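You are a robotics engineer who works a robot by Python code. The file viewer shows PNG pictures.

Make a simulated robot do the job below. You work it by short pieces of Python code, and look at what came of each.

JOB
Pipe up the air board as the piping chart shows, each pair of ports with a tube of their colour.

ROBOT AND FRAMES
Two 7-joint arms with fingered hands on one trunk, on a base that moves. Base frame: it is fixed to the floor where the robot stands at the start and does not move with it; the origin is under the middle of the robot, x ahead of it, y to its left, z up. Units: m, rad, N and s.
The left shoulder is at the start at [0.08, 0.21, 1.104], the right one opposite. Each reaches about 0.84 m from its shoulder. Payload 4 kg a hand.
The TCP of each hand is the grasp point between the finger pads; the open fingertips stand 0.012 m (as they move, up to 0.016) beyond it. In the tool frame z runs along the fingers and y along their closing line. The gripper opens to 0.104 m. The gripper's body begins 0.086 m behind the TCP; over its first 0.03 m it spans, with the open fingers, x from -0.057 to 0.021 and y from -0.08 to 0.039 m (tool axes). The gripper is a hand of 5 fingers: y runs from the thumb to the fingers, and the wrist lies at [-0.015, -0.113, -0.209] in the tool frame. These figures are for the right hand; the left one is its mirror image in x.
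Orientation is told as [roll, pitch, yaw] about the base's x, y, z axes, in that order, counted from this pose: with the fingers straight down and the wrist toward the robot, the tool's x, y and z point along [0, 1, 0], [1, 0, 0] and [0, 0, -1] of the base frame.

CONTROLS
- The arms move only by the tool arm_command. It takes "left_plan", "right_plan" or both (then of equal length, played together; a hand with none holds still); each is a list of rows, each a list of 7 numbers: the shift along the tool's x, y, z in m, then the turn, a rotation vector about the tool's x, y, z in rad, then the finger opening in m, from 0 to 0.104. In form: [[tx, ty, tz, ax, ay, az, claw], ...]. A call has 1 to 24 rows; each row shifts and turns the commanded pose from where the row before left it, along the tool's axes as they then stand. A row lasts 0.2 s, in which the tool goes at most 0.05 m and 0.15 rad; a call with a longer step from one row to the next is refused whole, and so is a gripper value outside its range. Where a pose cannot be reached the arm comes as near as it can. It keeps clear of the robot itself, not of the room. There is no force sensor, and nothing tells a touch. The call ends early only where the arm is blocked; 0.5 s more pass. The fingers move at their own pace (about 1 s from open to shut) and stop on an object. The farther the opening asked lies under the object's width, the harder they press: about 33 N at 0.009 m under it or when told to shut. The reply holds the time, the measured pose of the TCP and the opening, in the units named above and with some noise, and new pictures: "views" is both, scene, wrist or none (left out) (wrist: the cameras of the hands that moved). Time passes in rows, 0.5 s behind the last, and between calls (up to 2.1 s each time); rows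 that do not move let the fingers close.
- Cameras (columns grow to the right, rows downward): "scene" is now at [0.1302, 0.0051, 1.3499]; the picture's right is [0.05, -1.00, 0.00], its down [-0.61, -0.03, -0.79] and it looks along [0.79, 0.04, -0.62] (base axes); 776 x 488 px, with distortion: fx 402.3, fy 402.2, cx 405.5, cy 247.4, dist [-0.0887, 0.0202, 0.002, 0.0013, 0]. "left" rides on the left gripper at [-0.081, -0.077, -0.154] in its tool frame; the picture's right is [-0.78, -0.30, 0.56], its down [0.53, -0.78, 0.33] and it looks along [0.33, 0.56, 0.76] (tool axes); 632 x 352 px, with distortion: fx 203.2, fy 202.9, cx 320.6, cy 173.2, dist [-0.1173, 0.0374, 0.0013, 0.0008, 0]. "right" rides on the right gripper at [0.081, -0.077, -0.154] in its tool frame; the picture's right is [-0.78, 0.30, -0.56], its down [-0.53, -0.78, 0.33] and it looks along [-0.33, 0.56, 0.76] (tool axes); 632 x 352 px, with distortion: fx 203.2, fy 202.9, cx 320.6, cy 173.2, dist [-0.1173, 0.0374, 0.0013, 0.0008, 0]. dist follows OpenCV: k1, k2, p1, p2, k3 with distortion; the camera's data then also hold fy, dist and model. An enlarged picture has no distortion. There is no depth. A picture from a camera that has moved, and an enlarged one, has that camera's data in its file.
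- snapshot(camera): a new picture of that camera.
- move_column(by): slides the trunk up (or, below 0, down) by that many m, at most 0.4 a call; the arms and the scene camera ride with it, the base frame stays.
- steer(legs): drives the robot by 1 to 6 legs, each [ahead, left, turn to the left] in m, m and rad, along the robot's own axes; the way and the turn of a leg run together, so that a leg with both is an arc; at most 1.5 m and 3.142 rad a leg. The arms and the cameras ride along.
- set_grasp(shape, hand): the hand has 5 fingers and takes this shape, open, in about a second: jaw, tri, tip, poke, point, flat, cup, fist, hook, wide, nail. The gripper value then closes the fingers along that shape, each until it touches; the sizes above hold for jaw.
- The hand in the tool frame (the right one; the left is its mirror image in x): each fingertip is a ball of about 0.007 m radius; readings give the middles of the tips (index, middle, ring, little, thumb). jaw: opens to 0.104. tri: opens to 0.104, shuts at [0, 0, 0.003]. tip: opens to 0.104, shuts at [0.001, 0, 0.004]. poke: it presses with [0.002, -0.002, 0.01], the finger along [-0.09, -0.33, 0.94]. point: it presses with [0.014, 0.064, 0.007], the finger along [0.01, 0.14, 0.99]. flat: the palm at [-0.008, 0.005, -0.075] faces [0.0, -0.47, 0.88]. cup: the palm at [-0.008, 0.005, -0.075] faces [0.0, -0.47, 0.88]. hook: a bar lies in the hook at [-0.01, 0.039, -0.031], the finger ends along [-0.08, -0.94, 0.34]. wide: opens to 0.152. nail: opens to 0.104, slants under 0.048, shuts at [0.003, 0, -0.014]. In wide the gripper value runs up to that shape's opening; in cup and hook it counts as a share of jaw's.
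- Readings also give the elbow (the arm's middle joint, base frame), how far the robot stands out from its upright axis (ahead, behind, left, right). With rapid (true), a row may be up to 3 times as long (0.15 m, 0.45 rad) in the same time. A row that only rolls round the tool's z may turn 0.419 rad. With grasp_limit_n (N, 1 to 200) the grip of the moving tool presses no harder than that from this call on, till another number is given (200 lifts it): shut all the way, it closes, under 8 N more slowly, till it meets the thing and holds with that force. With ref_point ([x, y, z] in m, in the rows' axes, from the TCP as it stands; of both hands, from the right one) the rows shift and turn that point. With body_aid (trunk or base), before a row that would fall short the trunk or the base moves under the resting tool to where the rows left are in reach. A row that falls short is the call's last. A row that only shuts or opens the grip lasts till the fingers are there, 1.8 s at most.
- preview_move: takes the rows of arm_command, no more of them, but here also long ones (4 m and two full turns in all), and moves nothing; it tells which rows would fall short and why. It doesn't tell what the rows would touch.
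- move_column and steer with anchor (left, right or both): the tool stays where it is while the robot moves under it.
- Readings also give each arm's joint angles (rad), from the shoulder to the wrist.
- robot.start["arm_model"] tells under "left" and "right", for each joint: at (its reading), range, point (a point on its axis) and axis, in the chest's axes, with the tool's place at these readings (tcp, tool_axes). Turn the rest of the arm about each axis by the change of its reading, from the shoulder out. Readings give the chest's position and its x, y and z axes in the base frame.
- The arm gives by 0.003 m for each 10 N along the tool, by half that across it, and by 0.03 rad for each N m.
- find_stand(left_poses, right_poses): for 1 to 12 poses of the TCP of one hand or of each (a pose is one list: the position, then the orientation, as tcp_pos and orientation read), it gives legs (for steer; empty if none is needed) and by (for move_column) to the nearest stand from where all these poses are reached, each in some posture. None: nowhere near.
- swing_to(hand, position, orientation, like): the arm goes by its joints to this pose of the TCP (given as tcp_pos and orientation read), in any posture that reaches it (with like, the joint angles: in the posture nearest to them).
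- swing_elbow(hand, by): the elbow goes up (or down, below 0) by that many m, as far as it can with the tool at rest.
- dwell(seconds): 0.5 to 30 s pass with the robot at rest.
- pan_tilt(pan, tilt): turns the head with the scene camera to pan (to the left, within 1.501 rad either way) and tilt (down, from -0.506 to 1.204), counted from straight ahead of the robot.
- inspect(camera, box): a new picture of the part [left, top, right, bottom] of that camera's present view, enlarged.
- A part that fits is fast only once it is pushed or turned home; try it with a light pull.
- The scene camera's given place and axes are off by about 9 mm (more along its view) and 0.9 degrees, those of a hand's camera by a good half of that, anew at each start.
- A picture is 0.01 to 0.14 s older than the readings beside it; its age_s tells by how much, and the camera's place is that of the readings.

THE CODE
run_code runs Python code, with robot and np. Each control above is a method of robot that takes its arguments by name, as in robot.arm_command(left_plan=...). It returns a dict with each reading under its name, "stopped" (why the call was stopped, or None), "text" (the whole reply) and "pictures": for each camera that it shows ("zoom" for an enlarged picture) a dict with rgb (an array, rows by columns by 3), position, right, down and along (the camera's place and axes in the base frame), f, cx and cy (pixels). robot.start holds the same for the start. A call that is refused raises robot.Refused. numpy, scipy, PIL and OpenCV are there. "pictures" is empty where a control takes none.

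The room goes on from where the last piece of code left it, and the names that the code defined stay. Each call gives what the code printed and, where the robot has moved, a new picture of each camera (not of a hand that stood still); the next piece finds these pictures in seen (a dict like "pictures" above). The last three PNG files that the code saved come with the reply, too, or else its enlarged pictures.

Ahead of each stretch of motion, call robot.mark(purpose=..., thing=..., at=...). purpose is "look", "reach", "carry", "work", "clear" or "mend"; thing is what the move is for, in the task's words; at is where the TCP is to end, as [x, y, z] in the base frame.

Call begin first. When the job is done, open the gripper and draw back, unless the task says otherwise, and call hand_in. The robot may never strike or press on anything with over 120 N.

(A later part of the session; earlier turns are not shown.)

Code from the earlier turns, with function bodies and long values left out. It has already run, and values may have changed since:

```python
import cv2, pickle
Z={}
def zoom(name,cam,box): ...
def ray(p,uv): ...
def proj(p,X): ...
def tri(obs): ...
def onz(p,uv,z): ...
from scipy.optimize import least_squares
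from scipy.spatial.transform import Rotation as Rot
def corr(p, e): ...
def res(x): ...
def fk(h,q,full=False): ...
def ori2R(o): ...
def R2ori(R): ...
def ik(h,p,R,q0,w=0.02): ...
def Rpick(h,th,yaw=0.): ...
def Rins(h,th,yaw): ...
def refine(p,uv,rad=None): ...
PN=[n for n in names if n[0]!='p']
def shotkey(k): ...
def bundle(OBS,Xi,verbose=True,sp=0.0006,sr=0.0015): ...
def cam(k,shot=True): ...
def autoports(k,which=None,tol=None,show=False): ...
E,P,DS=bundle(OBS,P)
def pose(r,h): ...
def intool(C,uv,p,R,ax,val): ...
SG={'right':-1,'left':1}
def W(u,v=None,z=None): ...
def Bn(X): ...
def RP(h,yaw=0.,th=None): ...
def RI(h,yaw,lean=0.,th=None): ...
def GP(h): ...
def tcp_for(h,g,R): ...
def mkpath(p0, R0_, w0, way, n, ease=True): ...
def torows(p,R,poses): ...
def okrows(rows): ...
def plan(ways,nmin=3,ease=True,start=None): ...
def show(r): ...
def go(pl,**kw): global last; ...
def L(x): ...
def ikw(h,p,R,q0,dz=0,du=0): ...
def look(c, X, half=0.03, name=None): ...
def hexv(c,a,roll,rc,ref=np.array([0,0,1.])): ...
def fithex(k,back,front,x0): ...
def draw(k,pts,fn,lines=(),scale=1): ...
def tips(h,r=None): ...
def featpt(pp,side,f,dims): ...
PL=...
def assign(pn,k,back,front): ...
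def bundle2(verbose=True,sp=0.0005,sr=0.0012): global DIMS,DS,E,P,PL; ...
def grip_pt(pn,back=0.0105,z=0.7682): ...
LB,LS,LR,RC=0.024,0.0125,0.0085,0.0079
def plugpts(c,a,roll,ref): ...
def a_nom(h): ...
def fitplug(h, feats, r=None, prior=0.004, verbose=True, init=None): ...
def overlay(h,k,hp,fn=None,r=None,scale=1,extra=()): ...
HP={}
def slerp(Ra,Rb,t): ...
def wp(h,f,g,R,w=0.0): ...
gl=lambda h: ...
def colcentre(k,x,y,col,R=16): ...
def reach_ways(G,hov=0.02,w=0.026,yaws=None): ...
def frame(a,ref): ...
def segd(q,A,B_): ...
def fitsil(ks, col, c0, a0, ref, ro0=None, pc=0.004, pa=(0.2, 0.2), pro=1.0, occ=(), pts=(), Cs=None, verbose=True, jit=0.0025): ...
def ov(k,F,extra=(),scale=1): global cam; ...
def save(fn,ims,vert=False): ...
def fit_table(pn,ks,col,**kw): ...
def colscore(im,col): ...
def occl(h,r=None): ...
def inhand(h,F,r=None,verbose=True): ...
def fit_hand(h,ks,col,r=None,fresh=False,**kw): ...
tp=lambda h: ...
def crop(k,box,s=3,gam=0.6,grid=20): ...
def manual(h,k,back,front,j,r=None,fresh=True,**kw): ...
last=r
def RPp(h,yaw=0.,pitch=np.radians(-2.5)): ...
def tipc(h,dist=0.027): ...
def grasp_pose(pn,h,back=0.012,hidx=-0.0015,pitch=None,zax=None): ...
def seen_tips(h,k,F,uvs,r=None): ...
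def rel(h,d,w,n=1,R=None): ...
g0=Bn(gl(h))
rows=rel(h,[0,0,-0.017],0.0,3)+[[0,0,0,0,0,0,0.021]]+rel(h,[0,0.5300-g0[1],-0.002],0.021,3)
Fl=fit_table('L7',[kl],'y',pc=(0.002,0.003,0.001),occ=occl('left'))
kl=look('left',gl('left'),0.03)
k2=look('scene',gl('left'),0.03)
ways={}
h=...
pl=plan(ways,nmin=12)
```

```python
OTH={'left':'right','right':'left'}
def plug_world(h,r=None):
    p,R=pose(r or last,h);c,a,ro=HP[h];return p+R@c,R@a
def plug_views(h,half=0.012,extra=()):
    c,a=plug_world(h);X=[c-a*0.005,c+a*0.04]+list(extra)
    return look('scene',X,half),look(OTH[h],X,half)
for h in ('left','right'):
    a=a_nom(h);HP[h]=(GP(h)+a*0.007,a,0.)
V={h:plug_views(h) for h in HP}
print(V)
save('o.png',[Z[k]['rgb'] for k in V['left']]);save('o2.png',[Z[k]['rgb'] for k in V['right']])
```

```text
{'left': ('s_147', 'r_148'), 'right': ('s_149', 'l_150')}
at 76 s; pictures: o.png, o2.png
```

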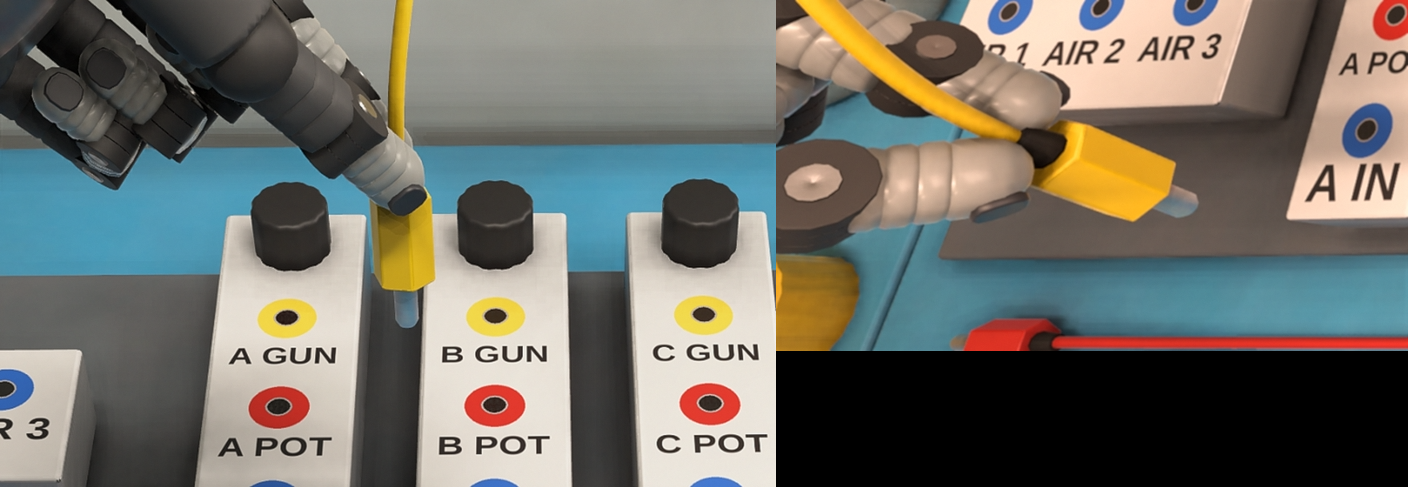

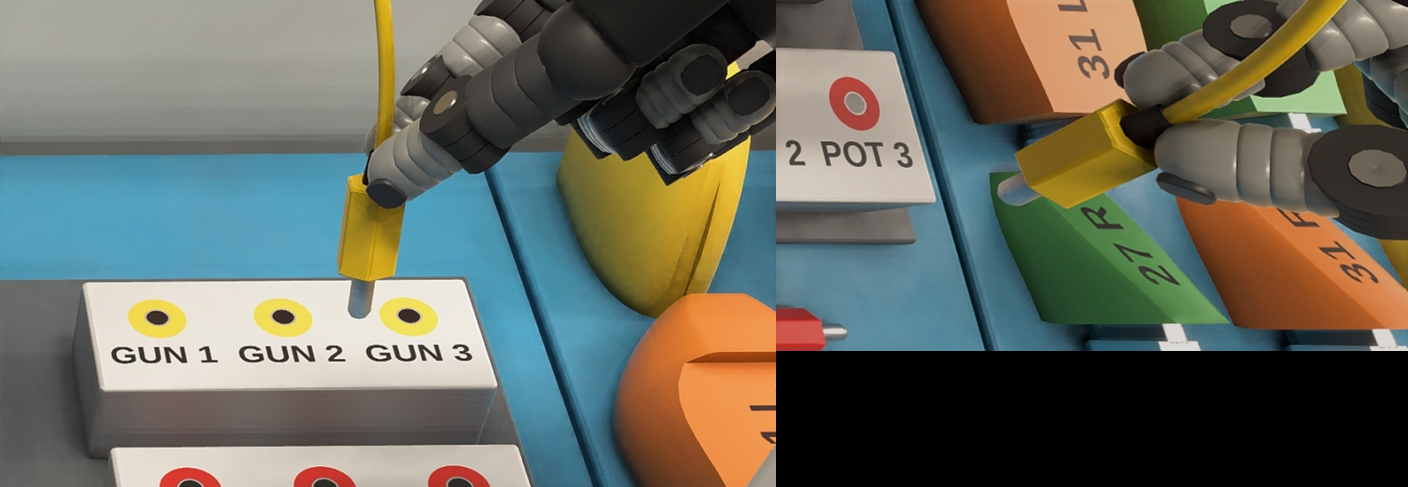

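```python
USED=set()
def shotcal(k,skip=(),tol=0.003,sp=0.0007,sr=0.002,verbose=True,more=()):
    o=[]
    for kk in (k,)+tuple(more):
        o+=[x for x in autoports(kk,[n for n in PN if n not in USED and n not in skip],tol=tol) if ringok(kk,x[0],x[2])]
    def f(d):
        r=[(proj(corr(Z[kk],E[k[0]]+d),P[n])-uv)/0.7 for n,kk,uv in o]
        return np.concatenate(r+[d[:3]/sp,d[3:]/sr])
    s=least_squares(f,np.zeros(6),x_scale=0.001,loss='soft_l1')
    if verbose: print(k,[x[0] for x in o],'corr',s.x,'max res %.1f'%np.abs(s.fun).max())
    CAL[k]=o
    return corr(Z[k],E[k[0]]+s.x)
CAL={}
def pcol(n): return 'y' if 'GUN' in n else 'r' if 'POT' in n else 'b'
def ringok(k,n,uv):
    C=cam(k);d=np.array(uv)-proj(C,P[n]);t=np.linspace(0,2*np.pi,24,endpoint=False)
    im=Z[k]['rgb'];H,Wd=im.shape[:2];ok=[]
    q=proj(C,P[n]+0.0058*np.stack([np.cos(t),np.sin(t),0*t],1))+d
    if q.min()<0 or q[:,0].max()>Wd-1 or q[:,1].max()>H-1: return False
    px=im[np.round(q[:,1]).astype(int),np.round(q[:,0]).astype(int)]
    return (colscore(px[None],pcol(n))[0]>0.15).mean()>0.95
def measure(h,col,balls=None,ks=None,js=None,pc=0.003,pa=(0.15,0.15),ro0=None,jit=0.002,more={},show_=True,skip=()):
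    ks=ks or V[h];Cs={k:shotcal(k,more=more.get(k,()),skip=skip) for k in ks}
    pts=[(k,'ball',b) for k,b in zip(ks,balls or []) if b is not None]
    p,R=pose(last,h);c,a,ro=HP[h]
    ref=R@(np.cross([0,1.,0],a_nom(h))*SG[h])
    F=fitsil(ks,col,p+R@c,R@a,ref,ro0=ro0,occ=occl(h),pts=pts,Cs=Cs,pc=pc,pa=pa,jit=jit);inhand(h,F)
    if show_: save('m_%s.png'%h,[ov(k,F) for k in ks])
    FF[h]=F;return F
FF={}
measure('left','y',[(406,316),(409,204)]);measure('right','y',[(360,307),(235,192)]);
```

```text
s_147 ['AGUN', 'APOT', 'BGUN', 'BPOT', 'CGUN', 'CPOT'] corr [-0.     -0.0001 -0.      0.0005 -0.0002  0.0003] max res 0.3
r_148 ['AIN'] corr [-0.0001 -0.0001 -0.      0.0004 -0.0004  0.0004] max res 0.2
inliers 111/122 back [0.9176 0.379  0.9404] tip [0.9092 0.3785 0.9049] axis [-0.2285 -0.0137 -0.9735] roll 8 sd [0.0001 0.0001 0.0001 0.005  0.0064 0.0107]
left pivot -1.4 side 1.7 roll 8 tips (along,up,side) mm [[-7.8, 1.6, 7.0], [-8.9, 1.6, -9.2]]
s_149 ['GUN1', 'GUN2', 'GUN3'] corr [-0.     -0.0001 -0.      0.0004 -0.0001  0.    ] max res 0.2
l_150 ['POT3'] corr [ 0.      0.0004 -0.0001 -0.0014  0.0003  0.0008] max res 0.7
inliers 115/119 back [0.9189 0.1678 0.9446] tip [0.9086 0.1666 0.9096] axis [-0.281  -0.0328 -0.9591] roll 2 sd [0.0001 0.0001 0.0001 0.0067 0.0052 0.007 ]
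right pivot 2.5 side -1.1 roll 2 tips (along,up,side) mm [[-6.5, 1.4, 7.2], [-5.8, 3.9, -8.7]]
at 76 s; pictures: m_left.png, m_right.png
```

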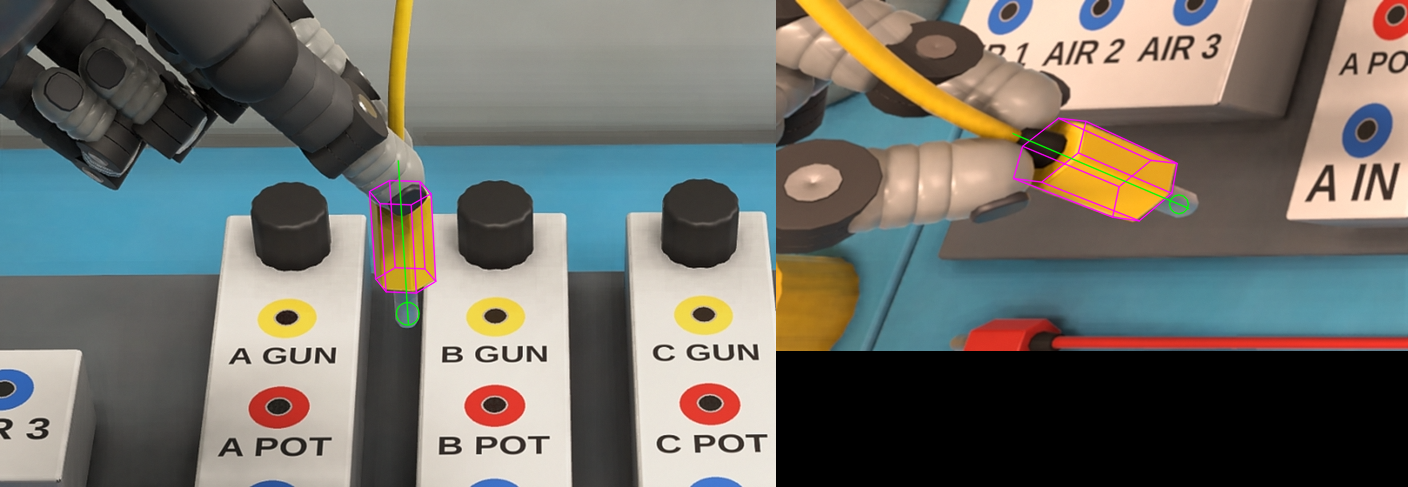

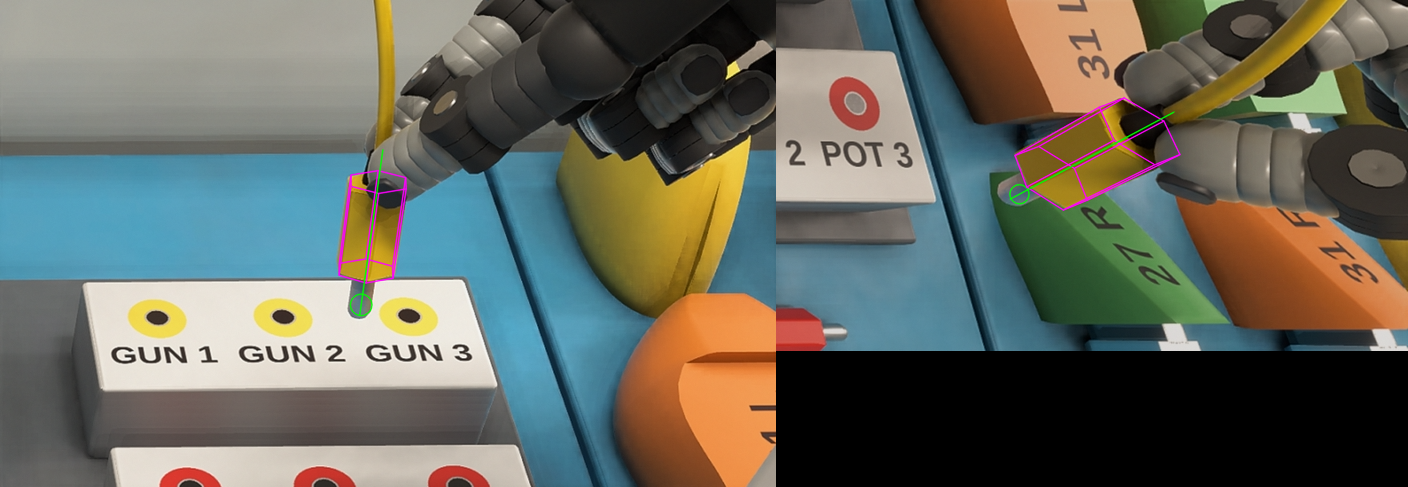

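```python
LS=0.0128
def align(R,a,d=np.array([0,0,-1.])):
    v=R@a;ax=np.cross(v,d);return Rot.from_rotvec(ax/np.linalg.norm(ax)*np.arctan2(np.linalg.norm(ax),v@d)).as_matrix()@R if np.linalg.norm(ax)>1e-9 else R
def tip_t(h): c,a,ro=HP[h];return c+a*(LB+LS)
def ins_pose(h,port,yaw,dz,du=0.):
    R=align(RI(h,np.radians(yaw)),HP[h][1]);return P[port]+W(du,0,dz)-R@tip_t(h),R
TGT={'left':('CGUN',15),'right':('GUN1',20)}
ways={}
for h in TGT:
    p1,R1=ins_pose(h,*TGT[h],0.005);p0,R0c=pose(last,h)
    pm,_=ins_pose(h,*TGT[h],0.04,-0.008)
    ways[h]=[(0.7,pm,slerp(R0c,R1,0.85),0.),(1.0,p1,R1,0.)]
pl=plan(ways,nmin=9);print(len(pl['left_plan']),robot.preview_move(**pl)['text'][:60])
robot.mark(purpose='carry',thing='yellow tube to C GUN and GUN 1',at=L(ways['right'][-1][1]))
r=go(pl)
V={h:plug_views(h,extra=[P[TGT[h][0]]]) for h in HP}
save('o.png',[Z[k]['rgb'] for k in V['left']]);save('o2.png',[Z[k]['rgb'] for k in V['right']])
```

```text
9 every row is in reach
left fingertips at the last pose, as n
t 78.2 stopped None
left pinch [1.033  0.2955 0.8546] ori [-42.7   1.9  15. ] w 0.0 q [-0.506, 1.021, 0.56, 0.836, -0.08, -0.915, 0.518] tips [-0.0007, 0.006, 0.0048] [-0.0011, -0.0102, 0.0043]
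right pinch [1.0325 0.1817 0.8502] ori [ 46.2  -1.  -19.9] w 0.0002 q [-0.232, 0.948, 0.834, 1.044, 0.147, -1.124, 0.03] tips [0.0012, 0.0073, 0.0052] [-0.0013, -0.008, 0.0039]
chest [0.3063 0.3526 1.1028]
at 78 s; pictures: scene, right, left, o.png, o2.png
```

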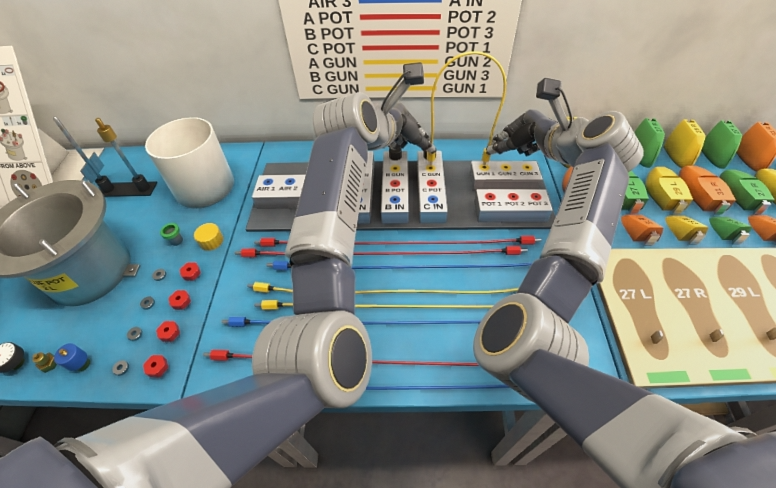

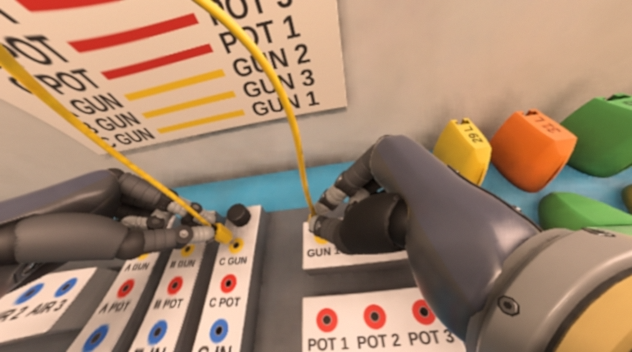

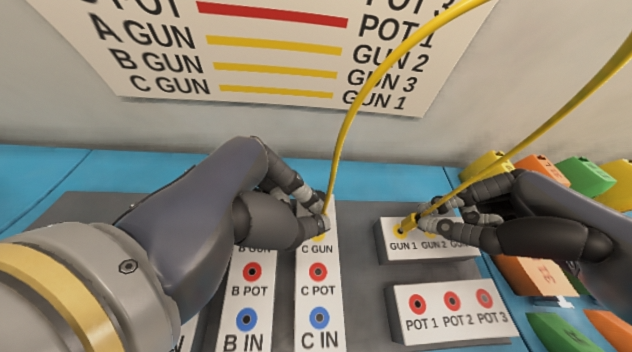

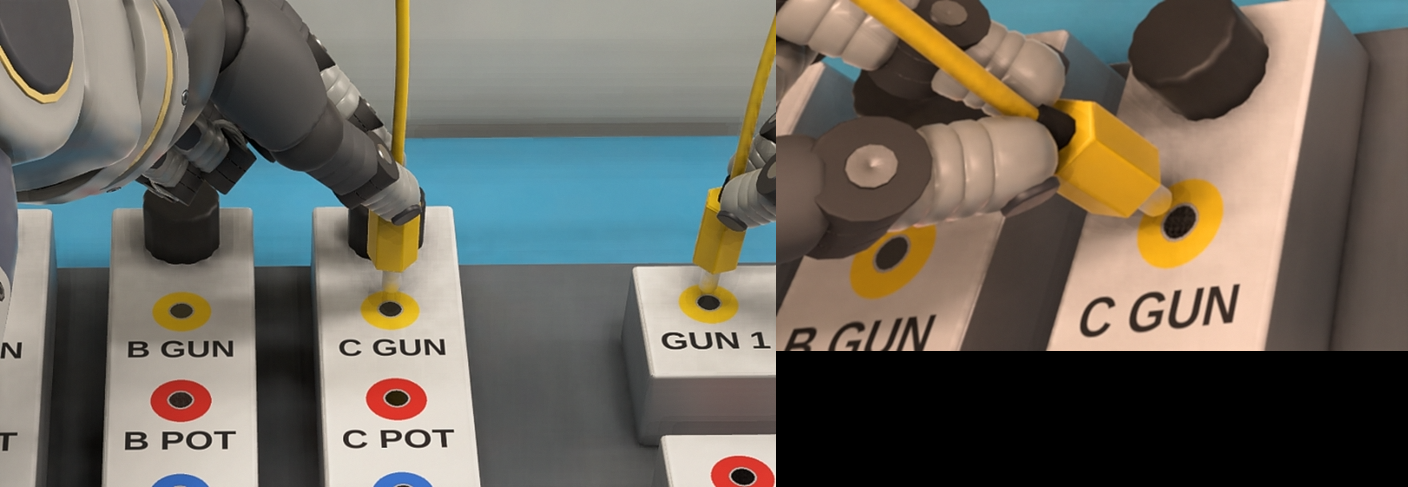

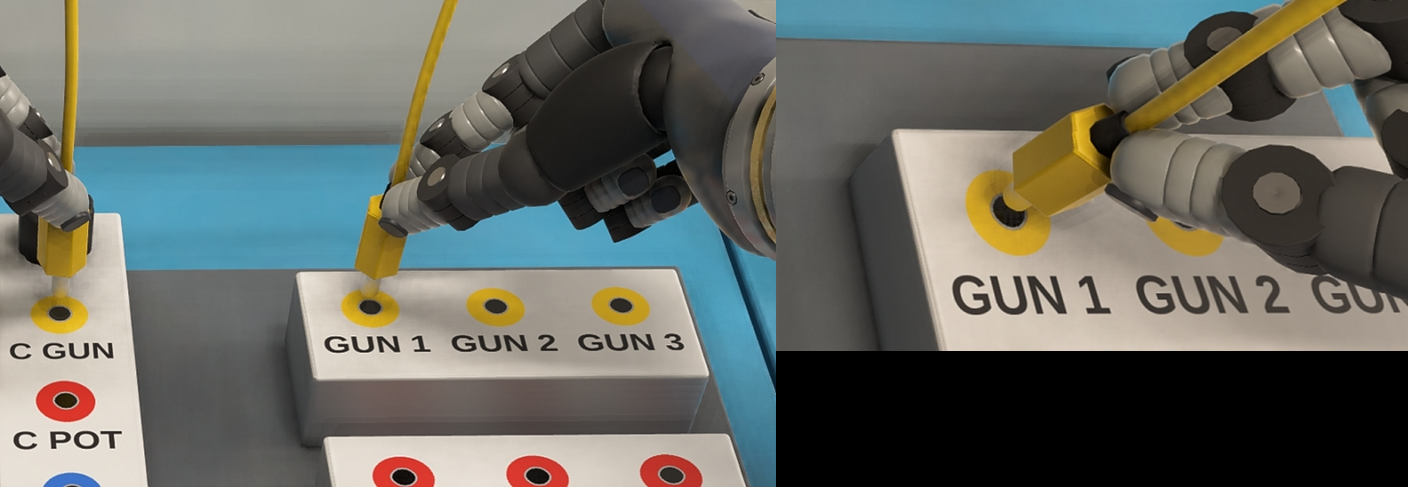

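```python
def offs(h):
    F=FF[h];t=F['c']+F['a']*(LB+LS);d=Bn(t-P[TGT[h][0]]);print('  >>',h,TGT[h][0],'tip offset mm',(d*1000).round(2),'axis tilt deg',np.degrees(Bn(F['a'])[:2]).round(1));return d
for h,b in (('left',[None,(380,201)]),('right',[None,(241,197)])):
    measure(h,'y',b,ro0=HP[h][2],pc=0.002,pa=(0.06,0.06),jit=0.001);offs(h)
```

```text
s_151 ['BGUN', 'BPOT', 'CGUN', 'CPOT', 'GUN1'] corr [-0.     -0.0001  0.0001  0.0003 -0.0003  0.0008] max res 0.8
r_152 ['BGUN', 'CGUN'] corr [ 0.0001 -0.0003 -0.0006  0.0001 -0.0014  0.0006] max res 1.0
inliers 63/94 back [1.0315 0.2905 0.8467] tip [1.0316 0.2913 0.8099] axis [ 0.0023  0.0228 -0.9997] roll 7 sd [0.0001 0.0001 0.0001 0.0061 0.0073 0.0251]
left pivot -0.1 side 2.4 roll 7 tips (along,up,side) mm [[-6.7, 3.6, 8.8], [-8.0, 3.7, -7.4]]
  >> left CGUN tip offset mm [0.36 0.6  7.74] axis tilt deg [0.1 1.3]
s_153 ['CGUN', 'CPOT', 'GUN1', 'GUN2', 'GUN3'] corr [ 0.     -0.0001  0.0001  0.0002 -0.0001 -0.0002] max res 0.8
l_154 ['GUN1'] corr [ 0.0019  0.0002 -0.0003 -0.0005  0.0025 -0.0003] max res 2.6
inliers 83/94 back [1.0334 0.1864 0.8435] tip [1.0344 0.1876 0.8067] axis [ 0.0288  0.0331 -0.999 ] roll 5 sd [0.0001 0.0001 0.0001 0.0068 0.0055 0.0093]
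right pivot -0.2 side -0.1 roll 5 tips (along,up,side) mm [[-6.2, 2.8, 8.2], [-5.4, 5.5, -7.1]]
  >> right GUN1 tip offset mm [1.16 0.88 4.55] axis tilt deg [1.6 1.9]
at 78 s; pictures: m_left.png, m_right.png
```

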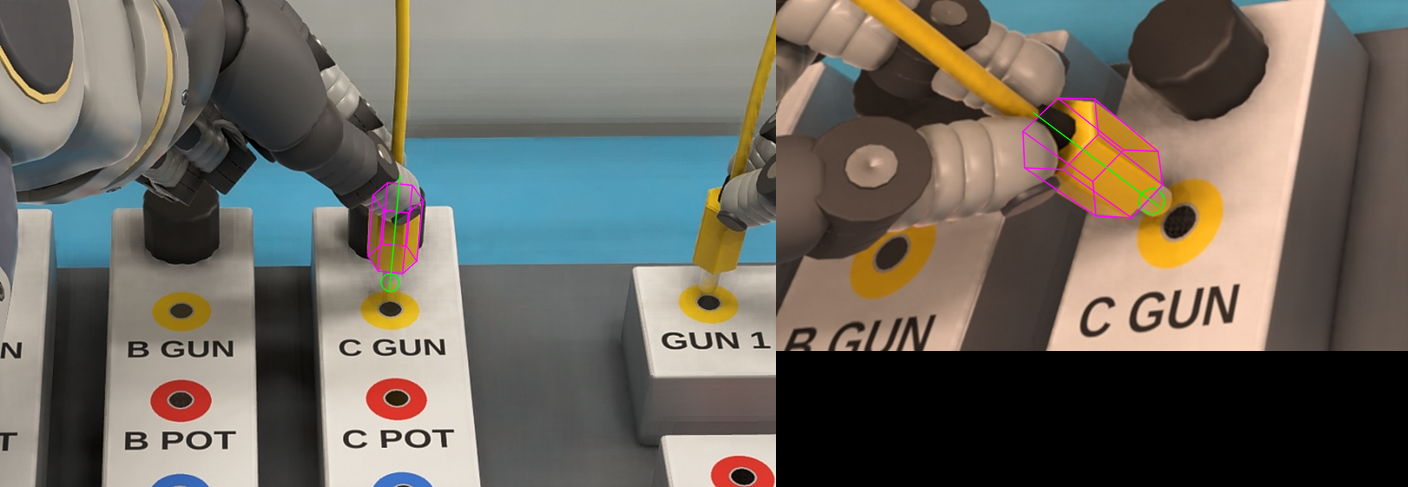

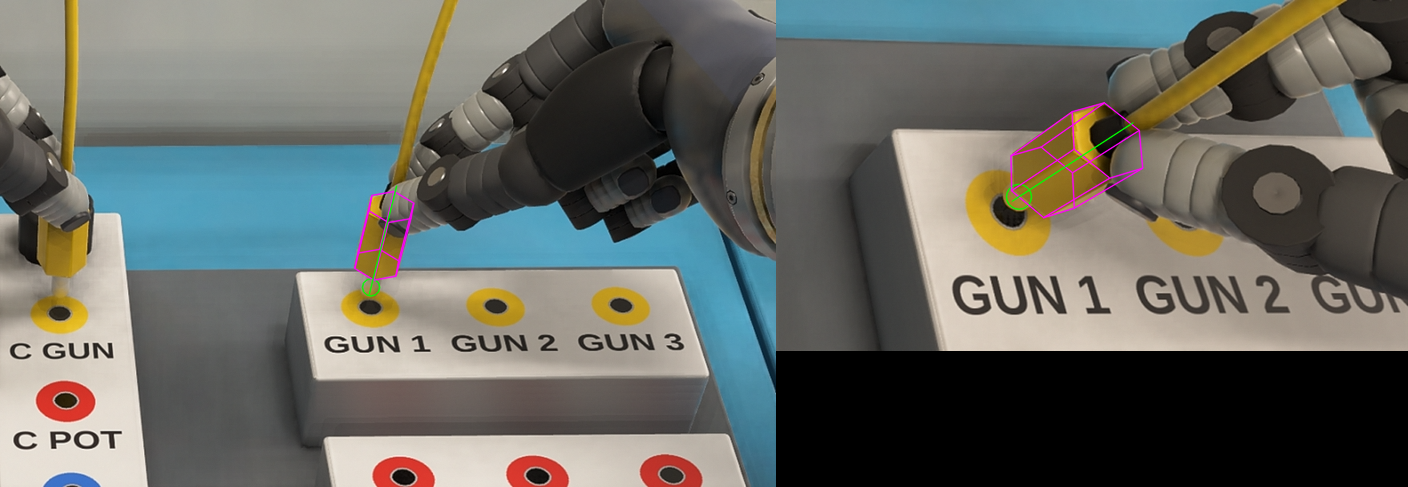

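```python
def insert_rows(h,depths,fix=1.0):
    p,R=pose(last,h);F=FF[h];t=F['c']+F['a']*(LB+LS);port=P[TGT[h][0]]
    R1=slerp(R,align(R,HP[h][1]),fix);tt=R.T@(t-p)
    poses=[(port+[0,0,-d]-R1@tt,R1,0.) for d in depths]
    return torows(p,R,poses)
pl={h+'_plan':insert_rows(h,[-0.003,-0.001,0.001,0.0035,0.006]) for h in TGT}
robot.mark(purpose='work',thing='yellow tube into C GUN and GUN 1',at=L(ins_pose('right',*TGT['right'],-LS)[0]))
r=go(pl)
V={h:plug_views(h,extra=[P[TGT[h][0]]]) for h in HP}
USED|={'CGUN','GUN1'}
for h in TGT: measure(h,'y',None,ro0=HP[h][2],pc=0.002,pa=(0.08,0.08),jit=0.0015);offs(h)
```

```text
t 79.6 stopped None
left pinch [1.0326 0.2948 0.8421] ori [-44.2   2.1  15. ] w 0.0 q [-0.499, 1.002, 0.574, 0.815, -0.042, -0.876, 0.497] tips [-0.0007, 0.006, 0.0048] [-0.0011, -0.0102, 0.0043]
right pinch [1.0309 0.1817 0.8404] ori [ 43.9  -0.4 -20. ] w 0.0002 q [-0.225, 0.949, 0.815, 1.021, 0.108, -1.115, 0.044] tips [0.0012, 0.0073, 0.0052] [0.0, -0.008, 0.0038]
chest [0.3049 0.3529 1.1033]
s_155 ['BGUN', 'BIN', 'BPOT', 'CIN', 'CPOT', 'POT1'] corr [-0.     -0.0001  0.      0.0005 -0.0002  0.0003] max res 0.2
r_156 [] corr [0. 0. 0. 0. 0. 0.] max res 0.0
inliers 49/95 back [1.0312 0.2908 0.8341] tip [1.0302 0.2908 0.7974] axis [-0.0279 -0.0008 -0.9996] roll 8 sd [0.0002 0.0002 0.0001 0.0116 0.0081 0.0412]
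left pivot 0.6 side 0.6 roll 8 tips (along,up,side) mm [[-7.2, 2.5, 8.2], [-8.0, 2.6, -8.0]]
  >> left CGUN tip offset mm [-1.06  0.08 -4.84] axis tilt deg [-1.6 -0. ]
s_157 ['CIN', 'CPOT', 'GUN2', 'GUN3', 'POT1', 'POT2', 'POT3'] corr [-0.0001 -0.0001 -0.0001  0.0005 -0.0001  0.0004] max res 0.2
l_158 [] corr [0. 0. 0. 0. 0. 0.] max res 0.0
inliers 59/101 back [1.0341 0.1852 0.8299] tip [1.0321 0.1874 0.7932] axis [-0.0546  0.0602 -0.9967] roll 6 sd [0.0002 0.0002 0.0001 0.0114 0.0065 0.0103]
right pivot -2.2 side -4.5 roll 6 tips (along,up,side) mm [[-10.3, 2.3, 4.8], [-9.4, 4.2, -10.5]]
  >> right GUN1 tip offset mm [-1.15  0.68 -8.99] axis tilt deg [-3.1  3.5]
at 80 s; pictures: scene, right, left, m_left.png, m_right.png
```

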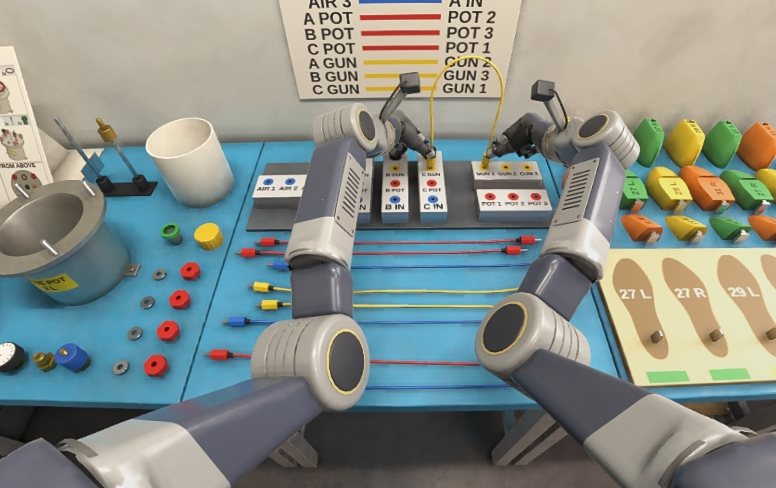

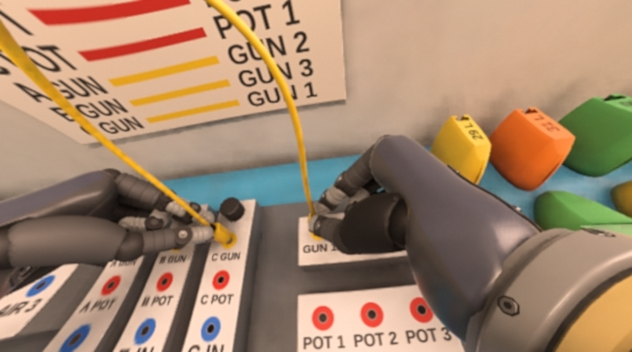

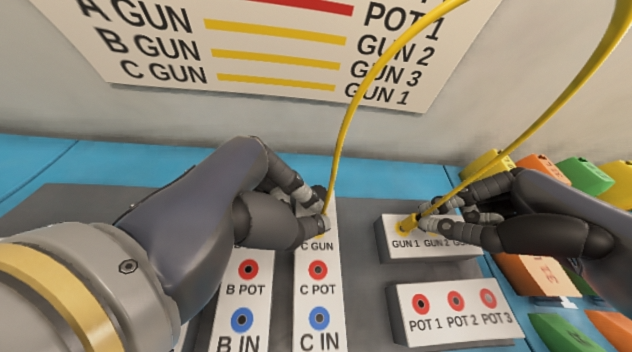

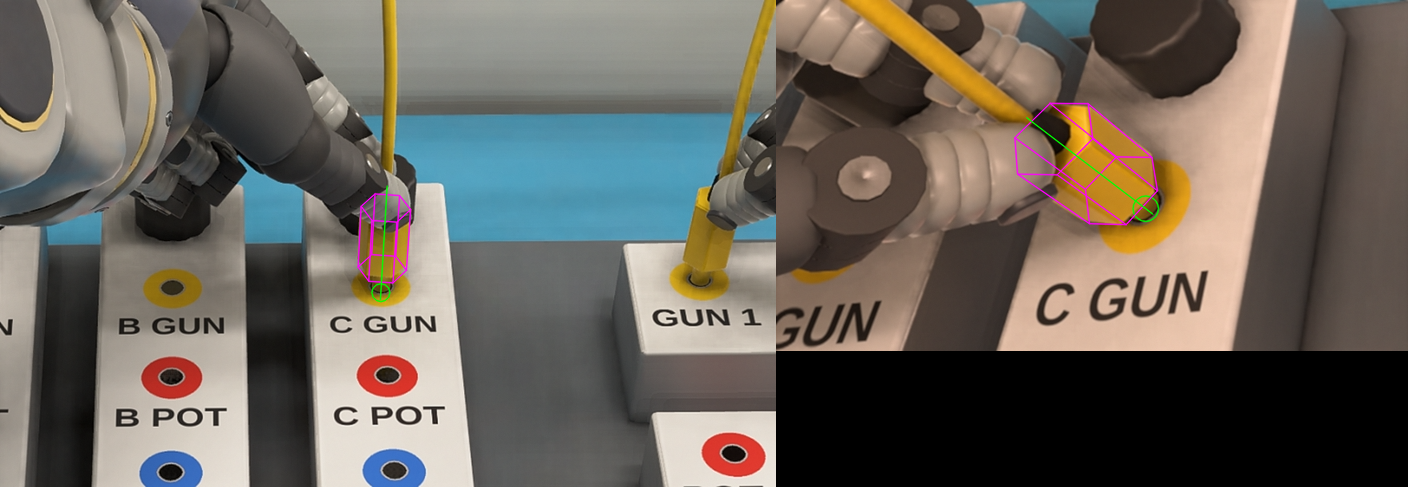

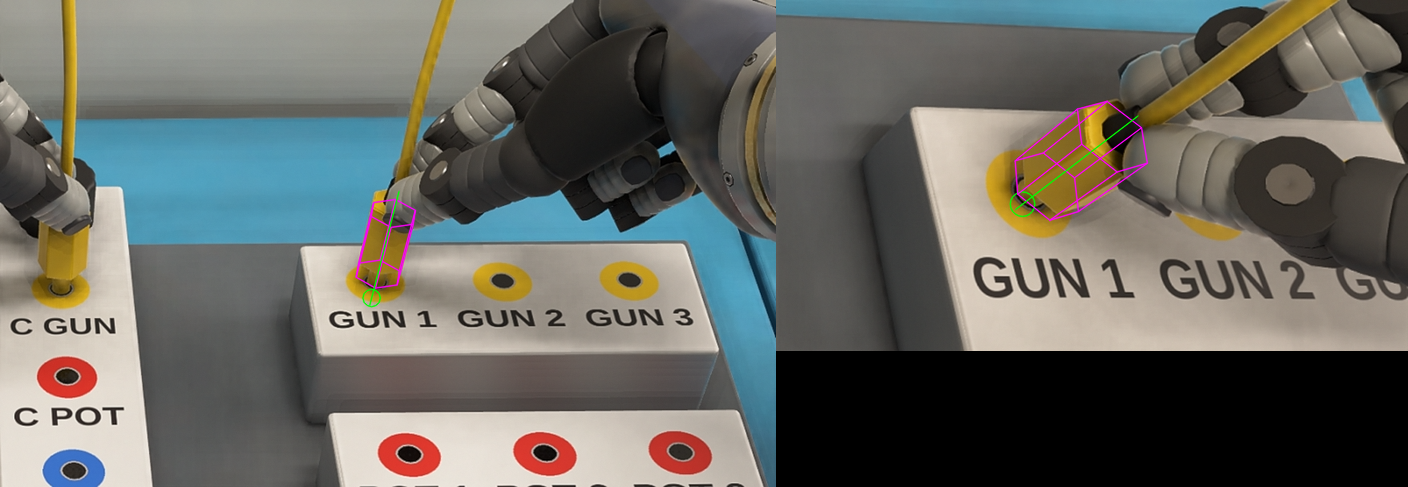

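```python
rb=last
pl={h+'_plan':rel(h,[0,0,-0.011],0.0,4) for h in TGT}
r=go(pl)
for h in TGT: print(h,'moved mm',((pose(r,h)[0]-pose(rb,h)[0])*1000).round(1))
def closeups(hs=('left','right'),fn='o.png'):
    rows=[]
    for h in hs:
        X=P[TGT[h][0]]+[0,0,0.018];a=look('scene',X,0.025);b=look(OTH[h],X,0.03);V[h]=(a,b)
        C=shotcal(a,verbose=False);uv=proj(C,X);x0=int(np.clip(uv[0]-110,0,776-220));y0=int(np.clip(uv[1]-90,0,487-176))
        rows.append(np.concatenate([cv2.resize(Z[a]['rgb'][y0:y0+176,x0:x0+220],None,fx=2,fy=2,interpolation=cv2.INTER_CUBIC)[:351],Z[b]['rgb']],1))
    save(fn,rows,vert=True)
closeups()
```

```text
t 80.9 stopped None
left pinch [1.0327 0.2964 0.8355] ori [-44.5   1.9  15.1] w 0.0 q [-0.492, 0.993, 0.576, 0.799, -0.026, -0.846, 0.485] tips [-0.0029, 0.0057, 0.0047] [-0.001, -0.0096, 0.0038]
right pinch [1.0318 0.1797 0.8359] ori [ 43.9  -0.4 -20.1] w 0.0002 q [-0.22, 0.941, 0.819, 1.0, 0.122, -1.091, 0.03] tips [0.0017, 0.0041, 0.0041] [0.0002, -0.005, 0.003]
chest [0.3022 0.3522 1.1048]
left moved mm [ 0.7  1.4 -6.7]
right moved mm [-0.1 -2.2 -4.5]
at 81 s; pictures: scene, right, left, o.png
```

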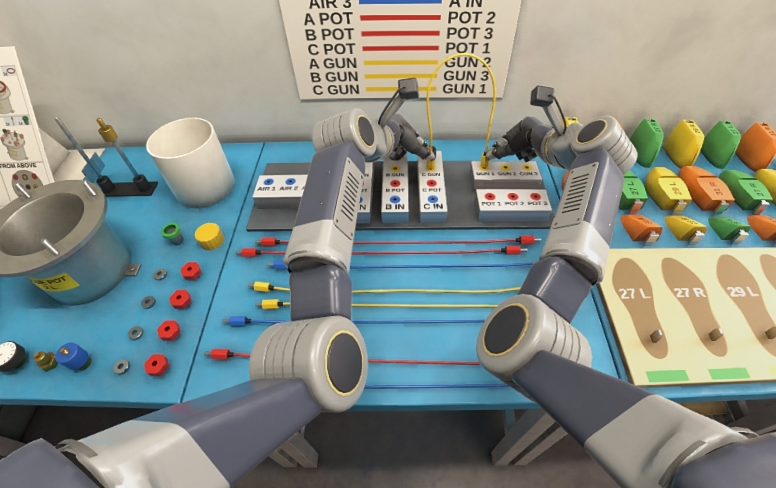

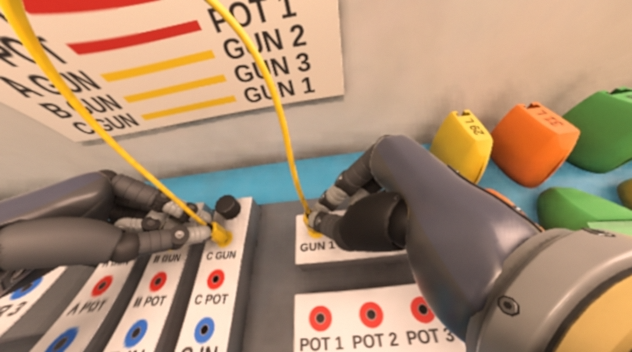

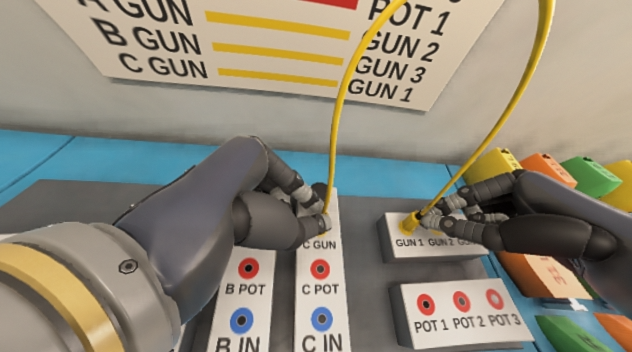

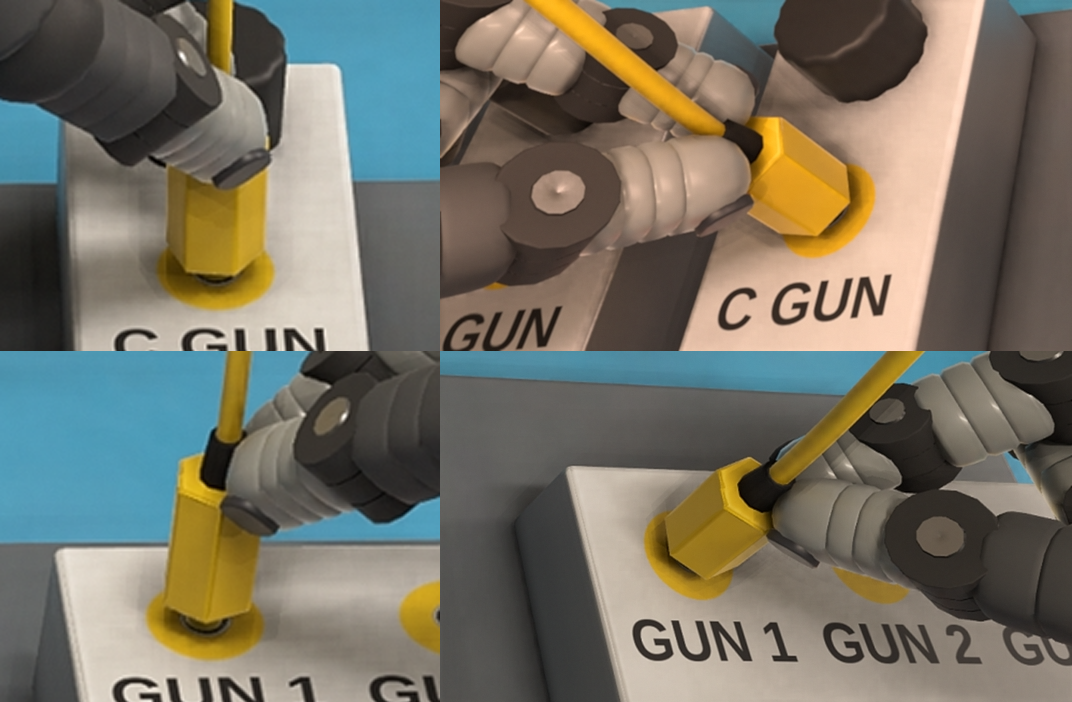

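```python
def cropat(k,X,w=200,hh=190,s=3.5,gam=0.8):
    uv=proj(cam(k),X);H,Wd=Z[k]['rgb'].shape[:2];x0=int(np.clip(uv[0]-w/2,0,Wd-w));y0=int(np.clip(uv[1]-hh/2,0,H-hh))
    return crop(k,(x0,y0,x0+w,y0+hh),s=s,gam=gam)
for h in TGT:
    X=P[TGT[h][0]]+[0,0,0.018];save('c_%s.png'%h,[cropat(k,X) for k in V[h]])
```

```text
at 81 s; pictures: c_left.png, c_right.png
```

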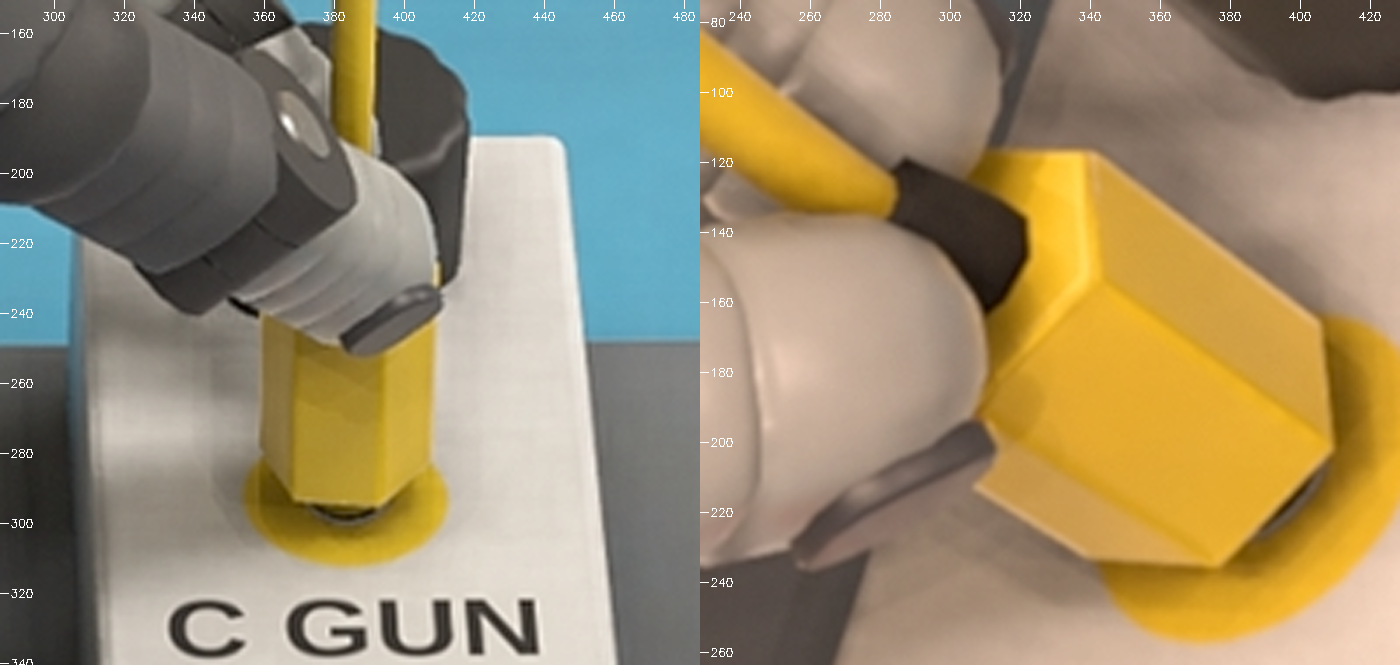

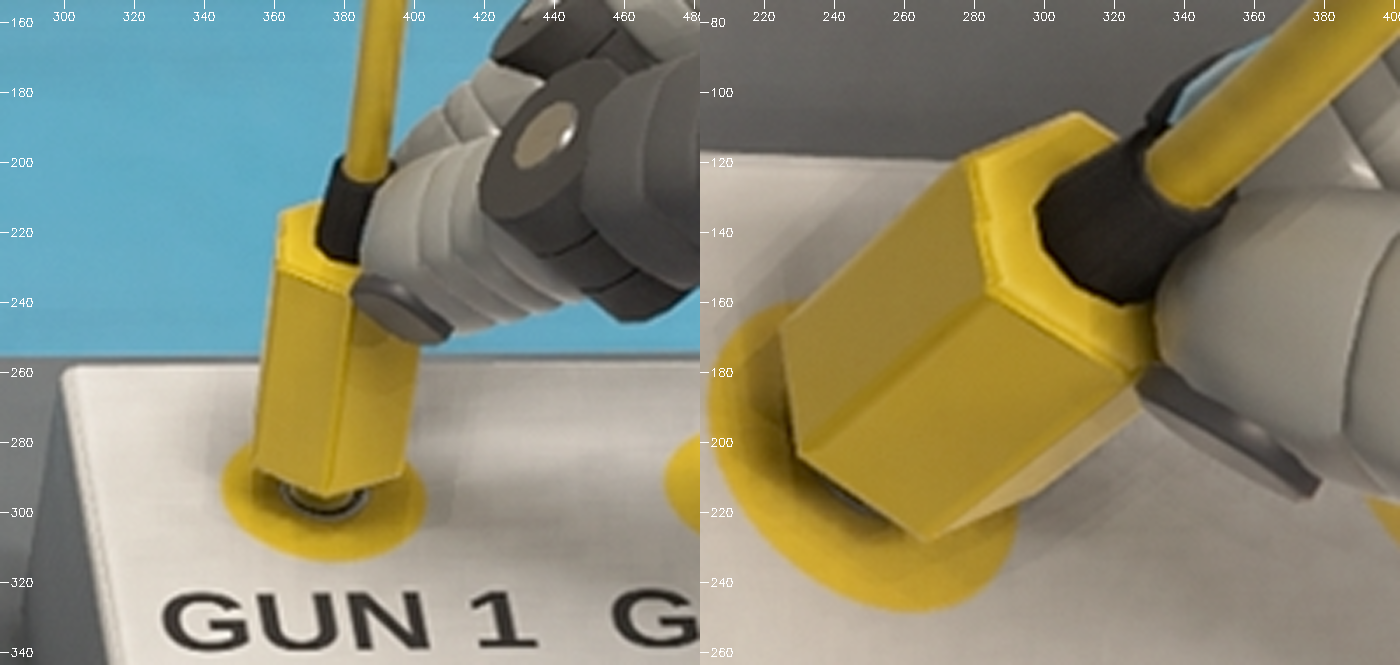

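```python
def manual2(h,ptss,**kw):
    ks=V[h];Cs={k:shotcal(k,verbose=False) for k in ks}
    pts=[(k,kind,uv) for k,lst in zip(ks,ptss) for kind,uv in lst]
    p,R=pose(last,h);ref=R@(np.cross([0,1.,0],a_nom(h))*SG[h])
    F=fitsil([],'y',P[TGT[h][0]]+[0,0,0.029],np.array([0,0,-1.]),ref,ro0=HP[h][2],pts=pts,Cs=Cs,pc=0.003,pa=(0.1,0.1),jit=0);inhand(h,F);FF[h]=F;offs(h)
    save('m_%s.png'%h,[ov(k,F,tp(h)) for k in ks])
manual2('left',[[('f',(359,280)),('f',(369,294)),('f',(394,295)),('f',(407,282))],[('b',(341,117)),('b',(342,154)),('b',(309,191)),('f',(406,166)),('f',(409,201)),('f',(377,236))]])
manual2('right',[[('f',(354,287)),('f',(375,296)),('f',(397,289)),('b',(360,229)),('b',(362,214))],[('b',(310,105)),('b',(277,119)),('b',(284,156)),('b',(326,181)),('f',(225,166)),('f',(230,204)),('f',(267,229))]])
```

```text
inliers 0/0 back [1.0311 0.2902 0.829 ] tip [1.0321 0.291  0.7923] axis [ 0.0267  0.0212 -0.9994] roll 5 sd [0.0003 0.0002 0.0002 0.012  0.0093 0.0156]
left pivot 1.2 side 3.7 roll 5 tips (along,up,side) mm [[-6.7, 3.1, 9.1], [-7.0, 5.0, -6.3]]
  >> left CGUN tip offset mm [ 0.84  0.33 -9.95] axis tilt deg [1.5 1.2]
inliers 0/0 back [1.0348 0.1888 0.83  ] tip [1.0348 0.186  0.7933] axis [-0.0013 -0.0753 -0.9972] roll 13 sd [0.0002 0.0002 0.0001 0.0058 0.0084 0.0107]
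right pivot 4.0 side 1.0 roll 13 tips (along,up,side) mm [[-5.6, 8.7, 4.5], [-5.4, 10.5, -4.6]]
  >> right GUN1 tip offset mm [ 1.54 -0.78 -8.89] axis tilt deg [-0.1 -4.3]
at 81 s; pictures: m_left.png, m_right.png
```

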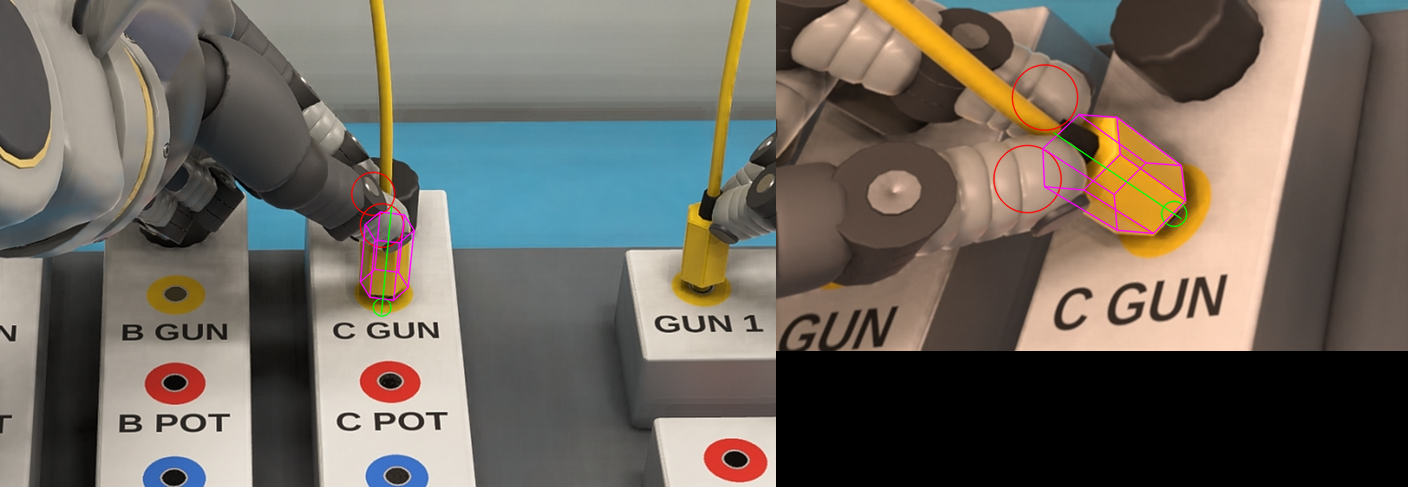

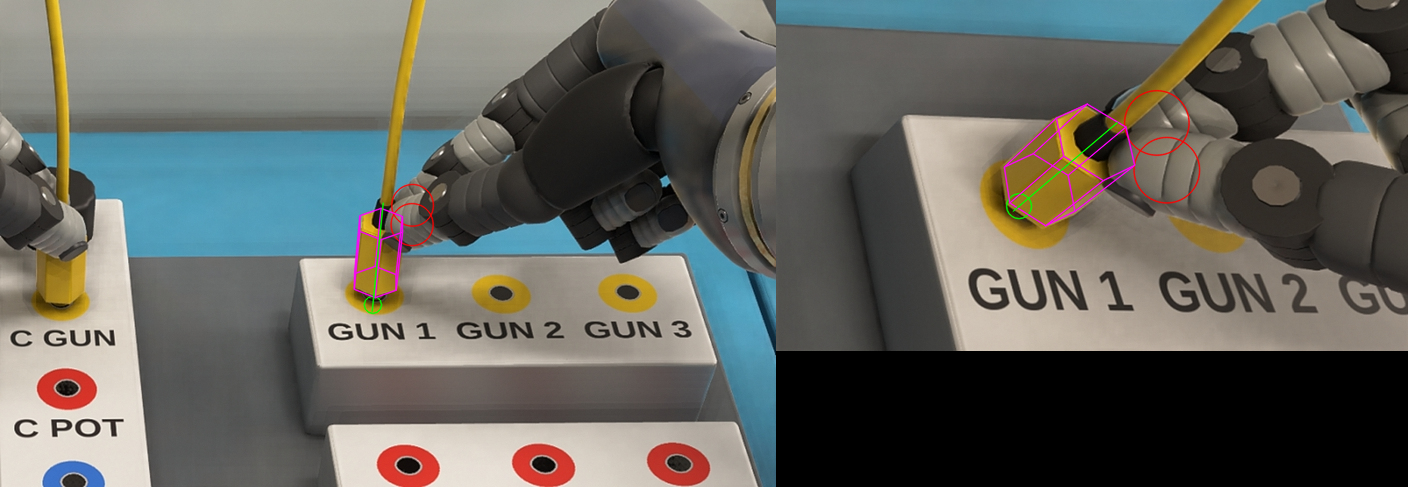

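```python
rb=last
pl={'left_plan':rel('left',[0.0003,-0.001,-0.002],0.0,3)+[[0,0,0,0,0,0,0.0]],
    'right_plan':rel('right',[0,0,0.009],0.0,2)+rel('right',[0,0,0.001],0.014,1)+[[0,0,0,0,0,0,0.014]]}
robot.mark(purpose='work',thing='yellow tube into C GUN and GUN 1',at=L(last['right_tcp_pos']))
r=go(pl)
for h in TGT: print(h,'moved mm',(Bn(pose(r,h)[0]-pose(rb,h)[0])*1000).round(1))
def closeups(hs=('left','right')):
    for h in hs:
        X=P[TGT[h][0]]+[0,0,0.018];V[h]=(look('scene',X,0.025),look(OTH[h],X,0.03));save('c_%s.png'%h,[cropat(k,X) for k in V[h]])
closeups()
```

```text
t 83.5 stopped None
left pinch [1.0339 0.2965 0.8336] ori [-44.5   1.9  15.1] w 0.0 q [-0.494, 0.993, 0.576, 0.796, -0.026, -0.843, 0.485] tips [-0.0015, 0.0045, 0.0053] [-0.0033, -0.0096, 0.0036]
right pinch [1.0313 0.1815 0.8389] ori [ 43.8  -0.2 -19.9] w 0.0138 q [-0.222, 0.948, 0.812, 1.012, 0.11, -1.11, 0.042] tips [-0.0006, 0.0143, 0.0038] [0.0002, -0.0147, 0.0037]
chest [0.3039 0.3524 1.1032]
left moved mm [ 1.3  0.1 -1.9]
right moved mm [-0.5  1.7  3. ]
at 83 s; pictures: scene, right, c_left.png, c_right.png
```

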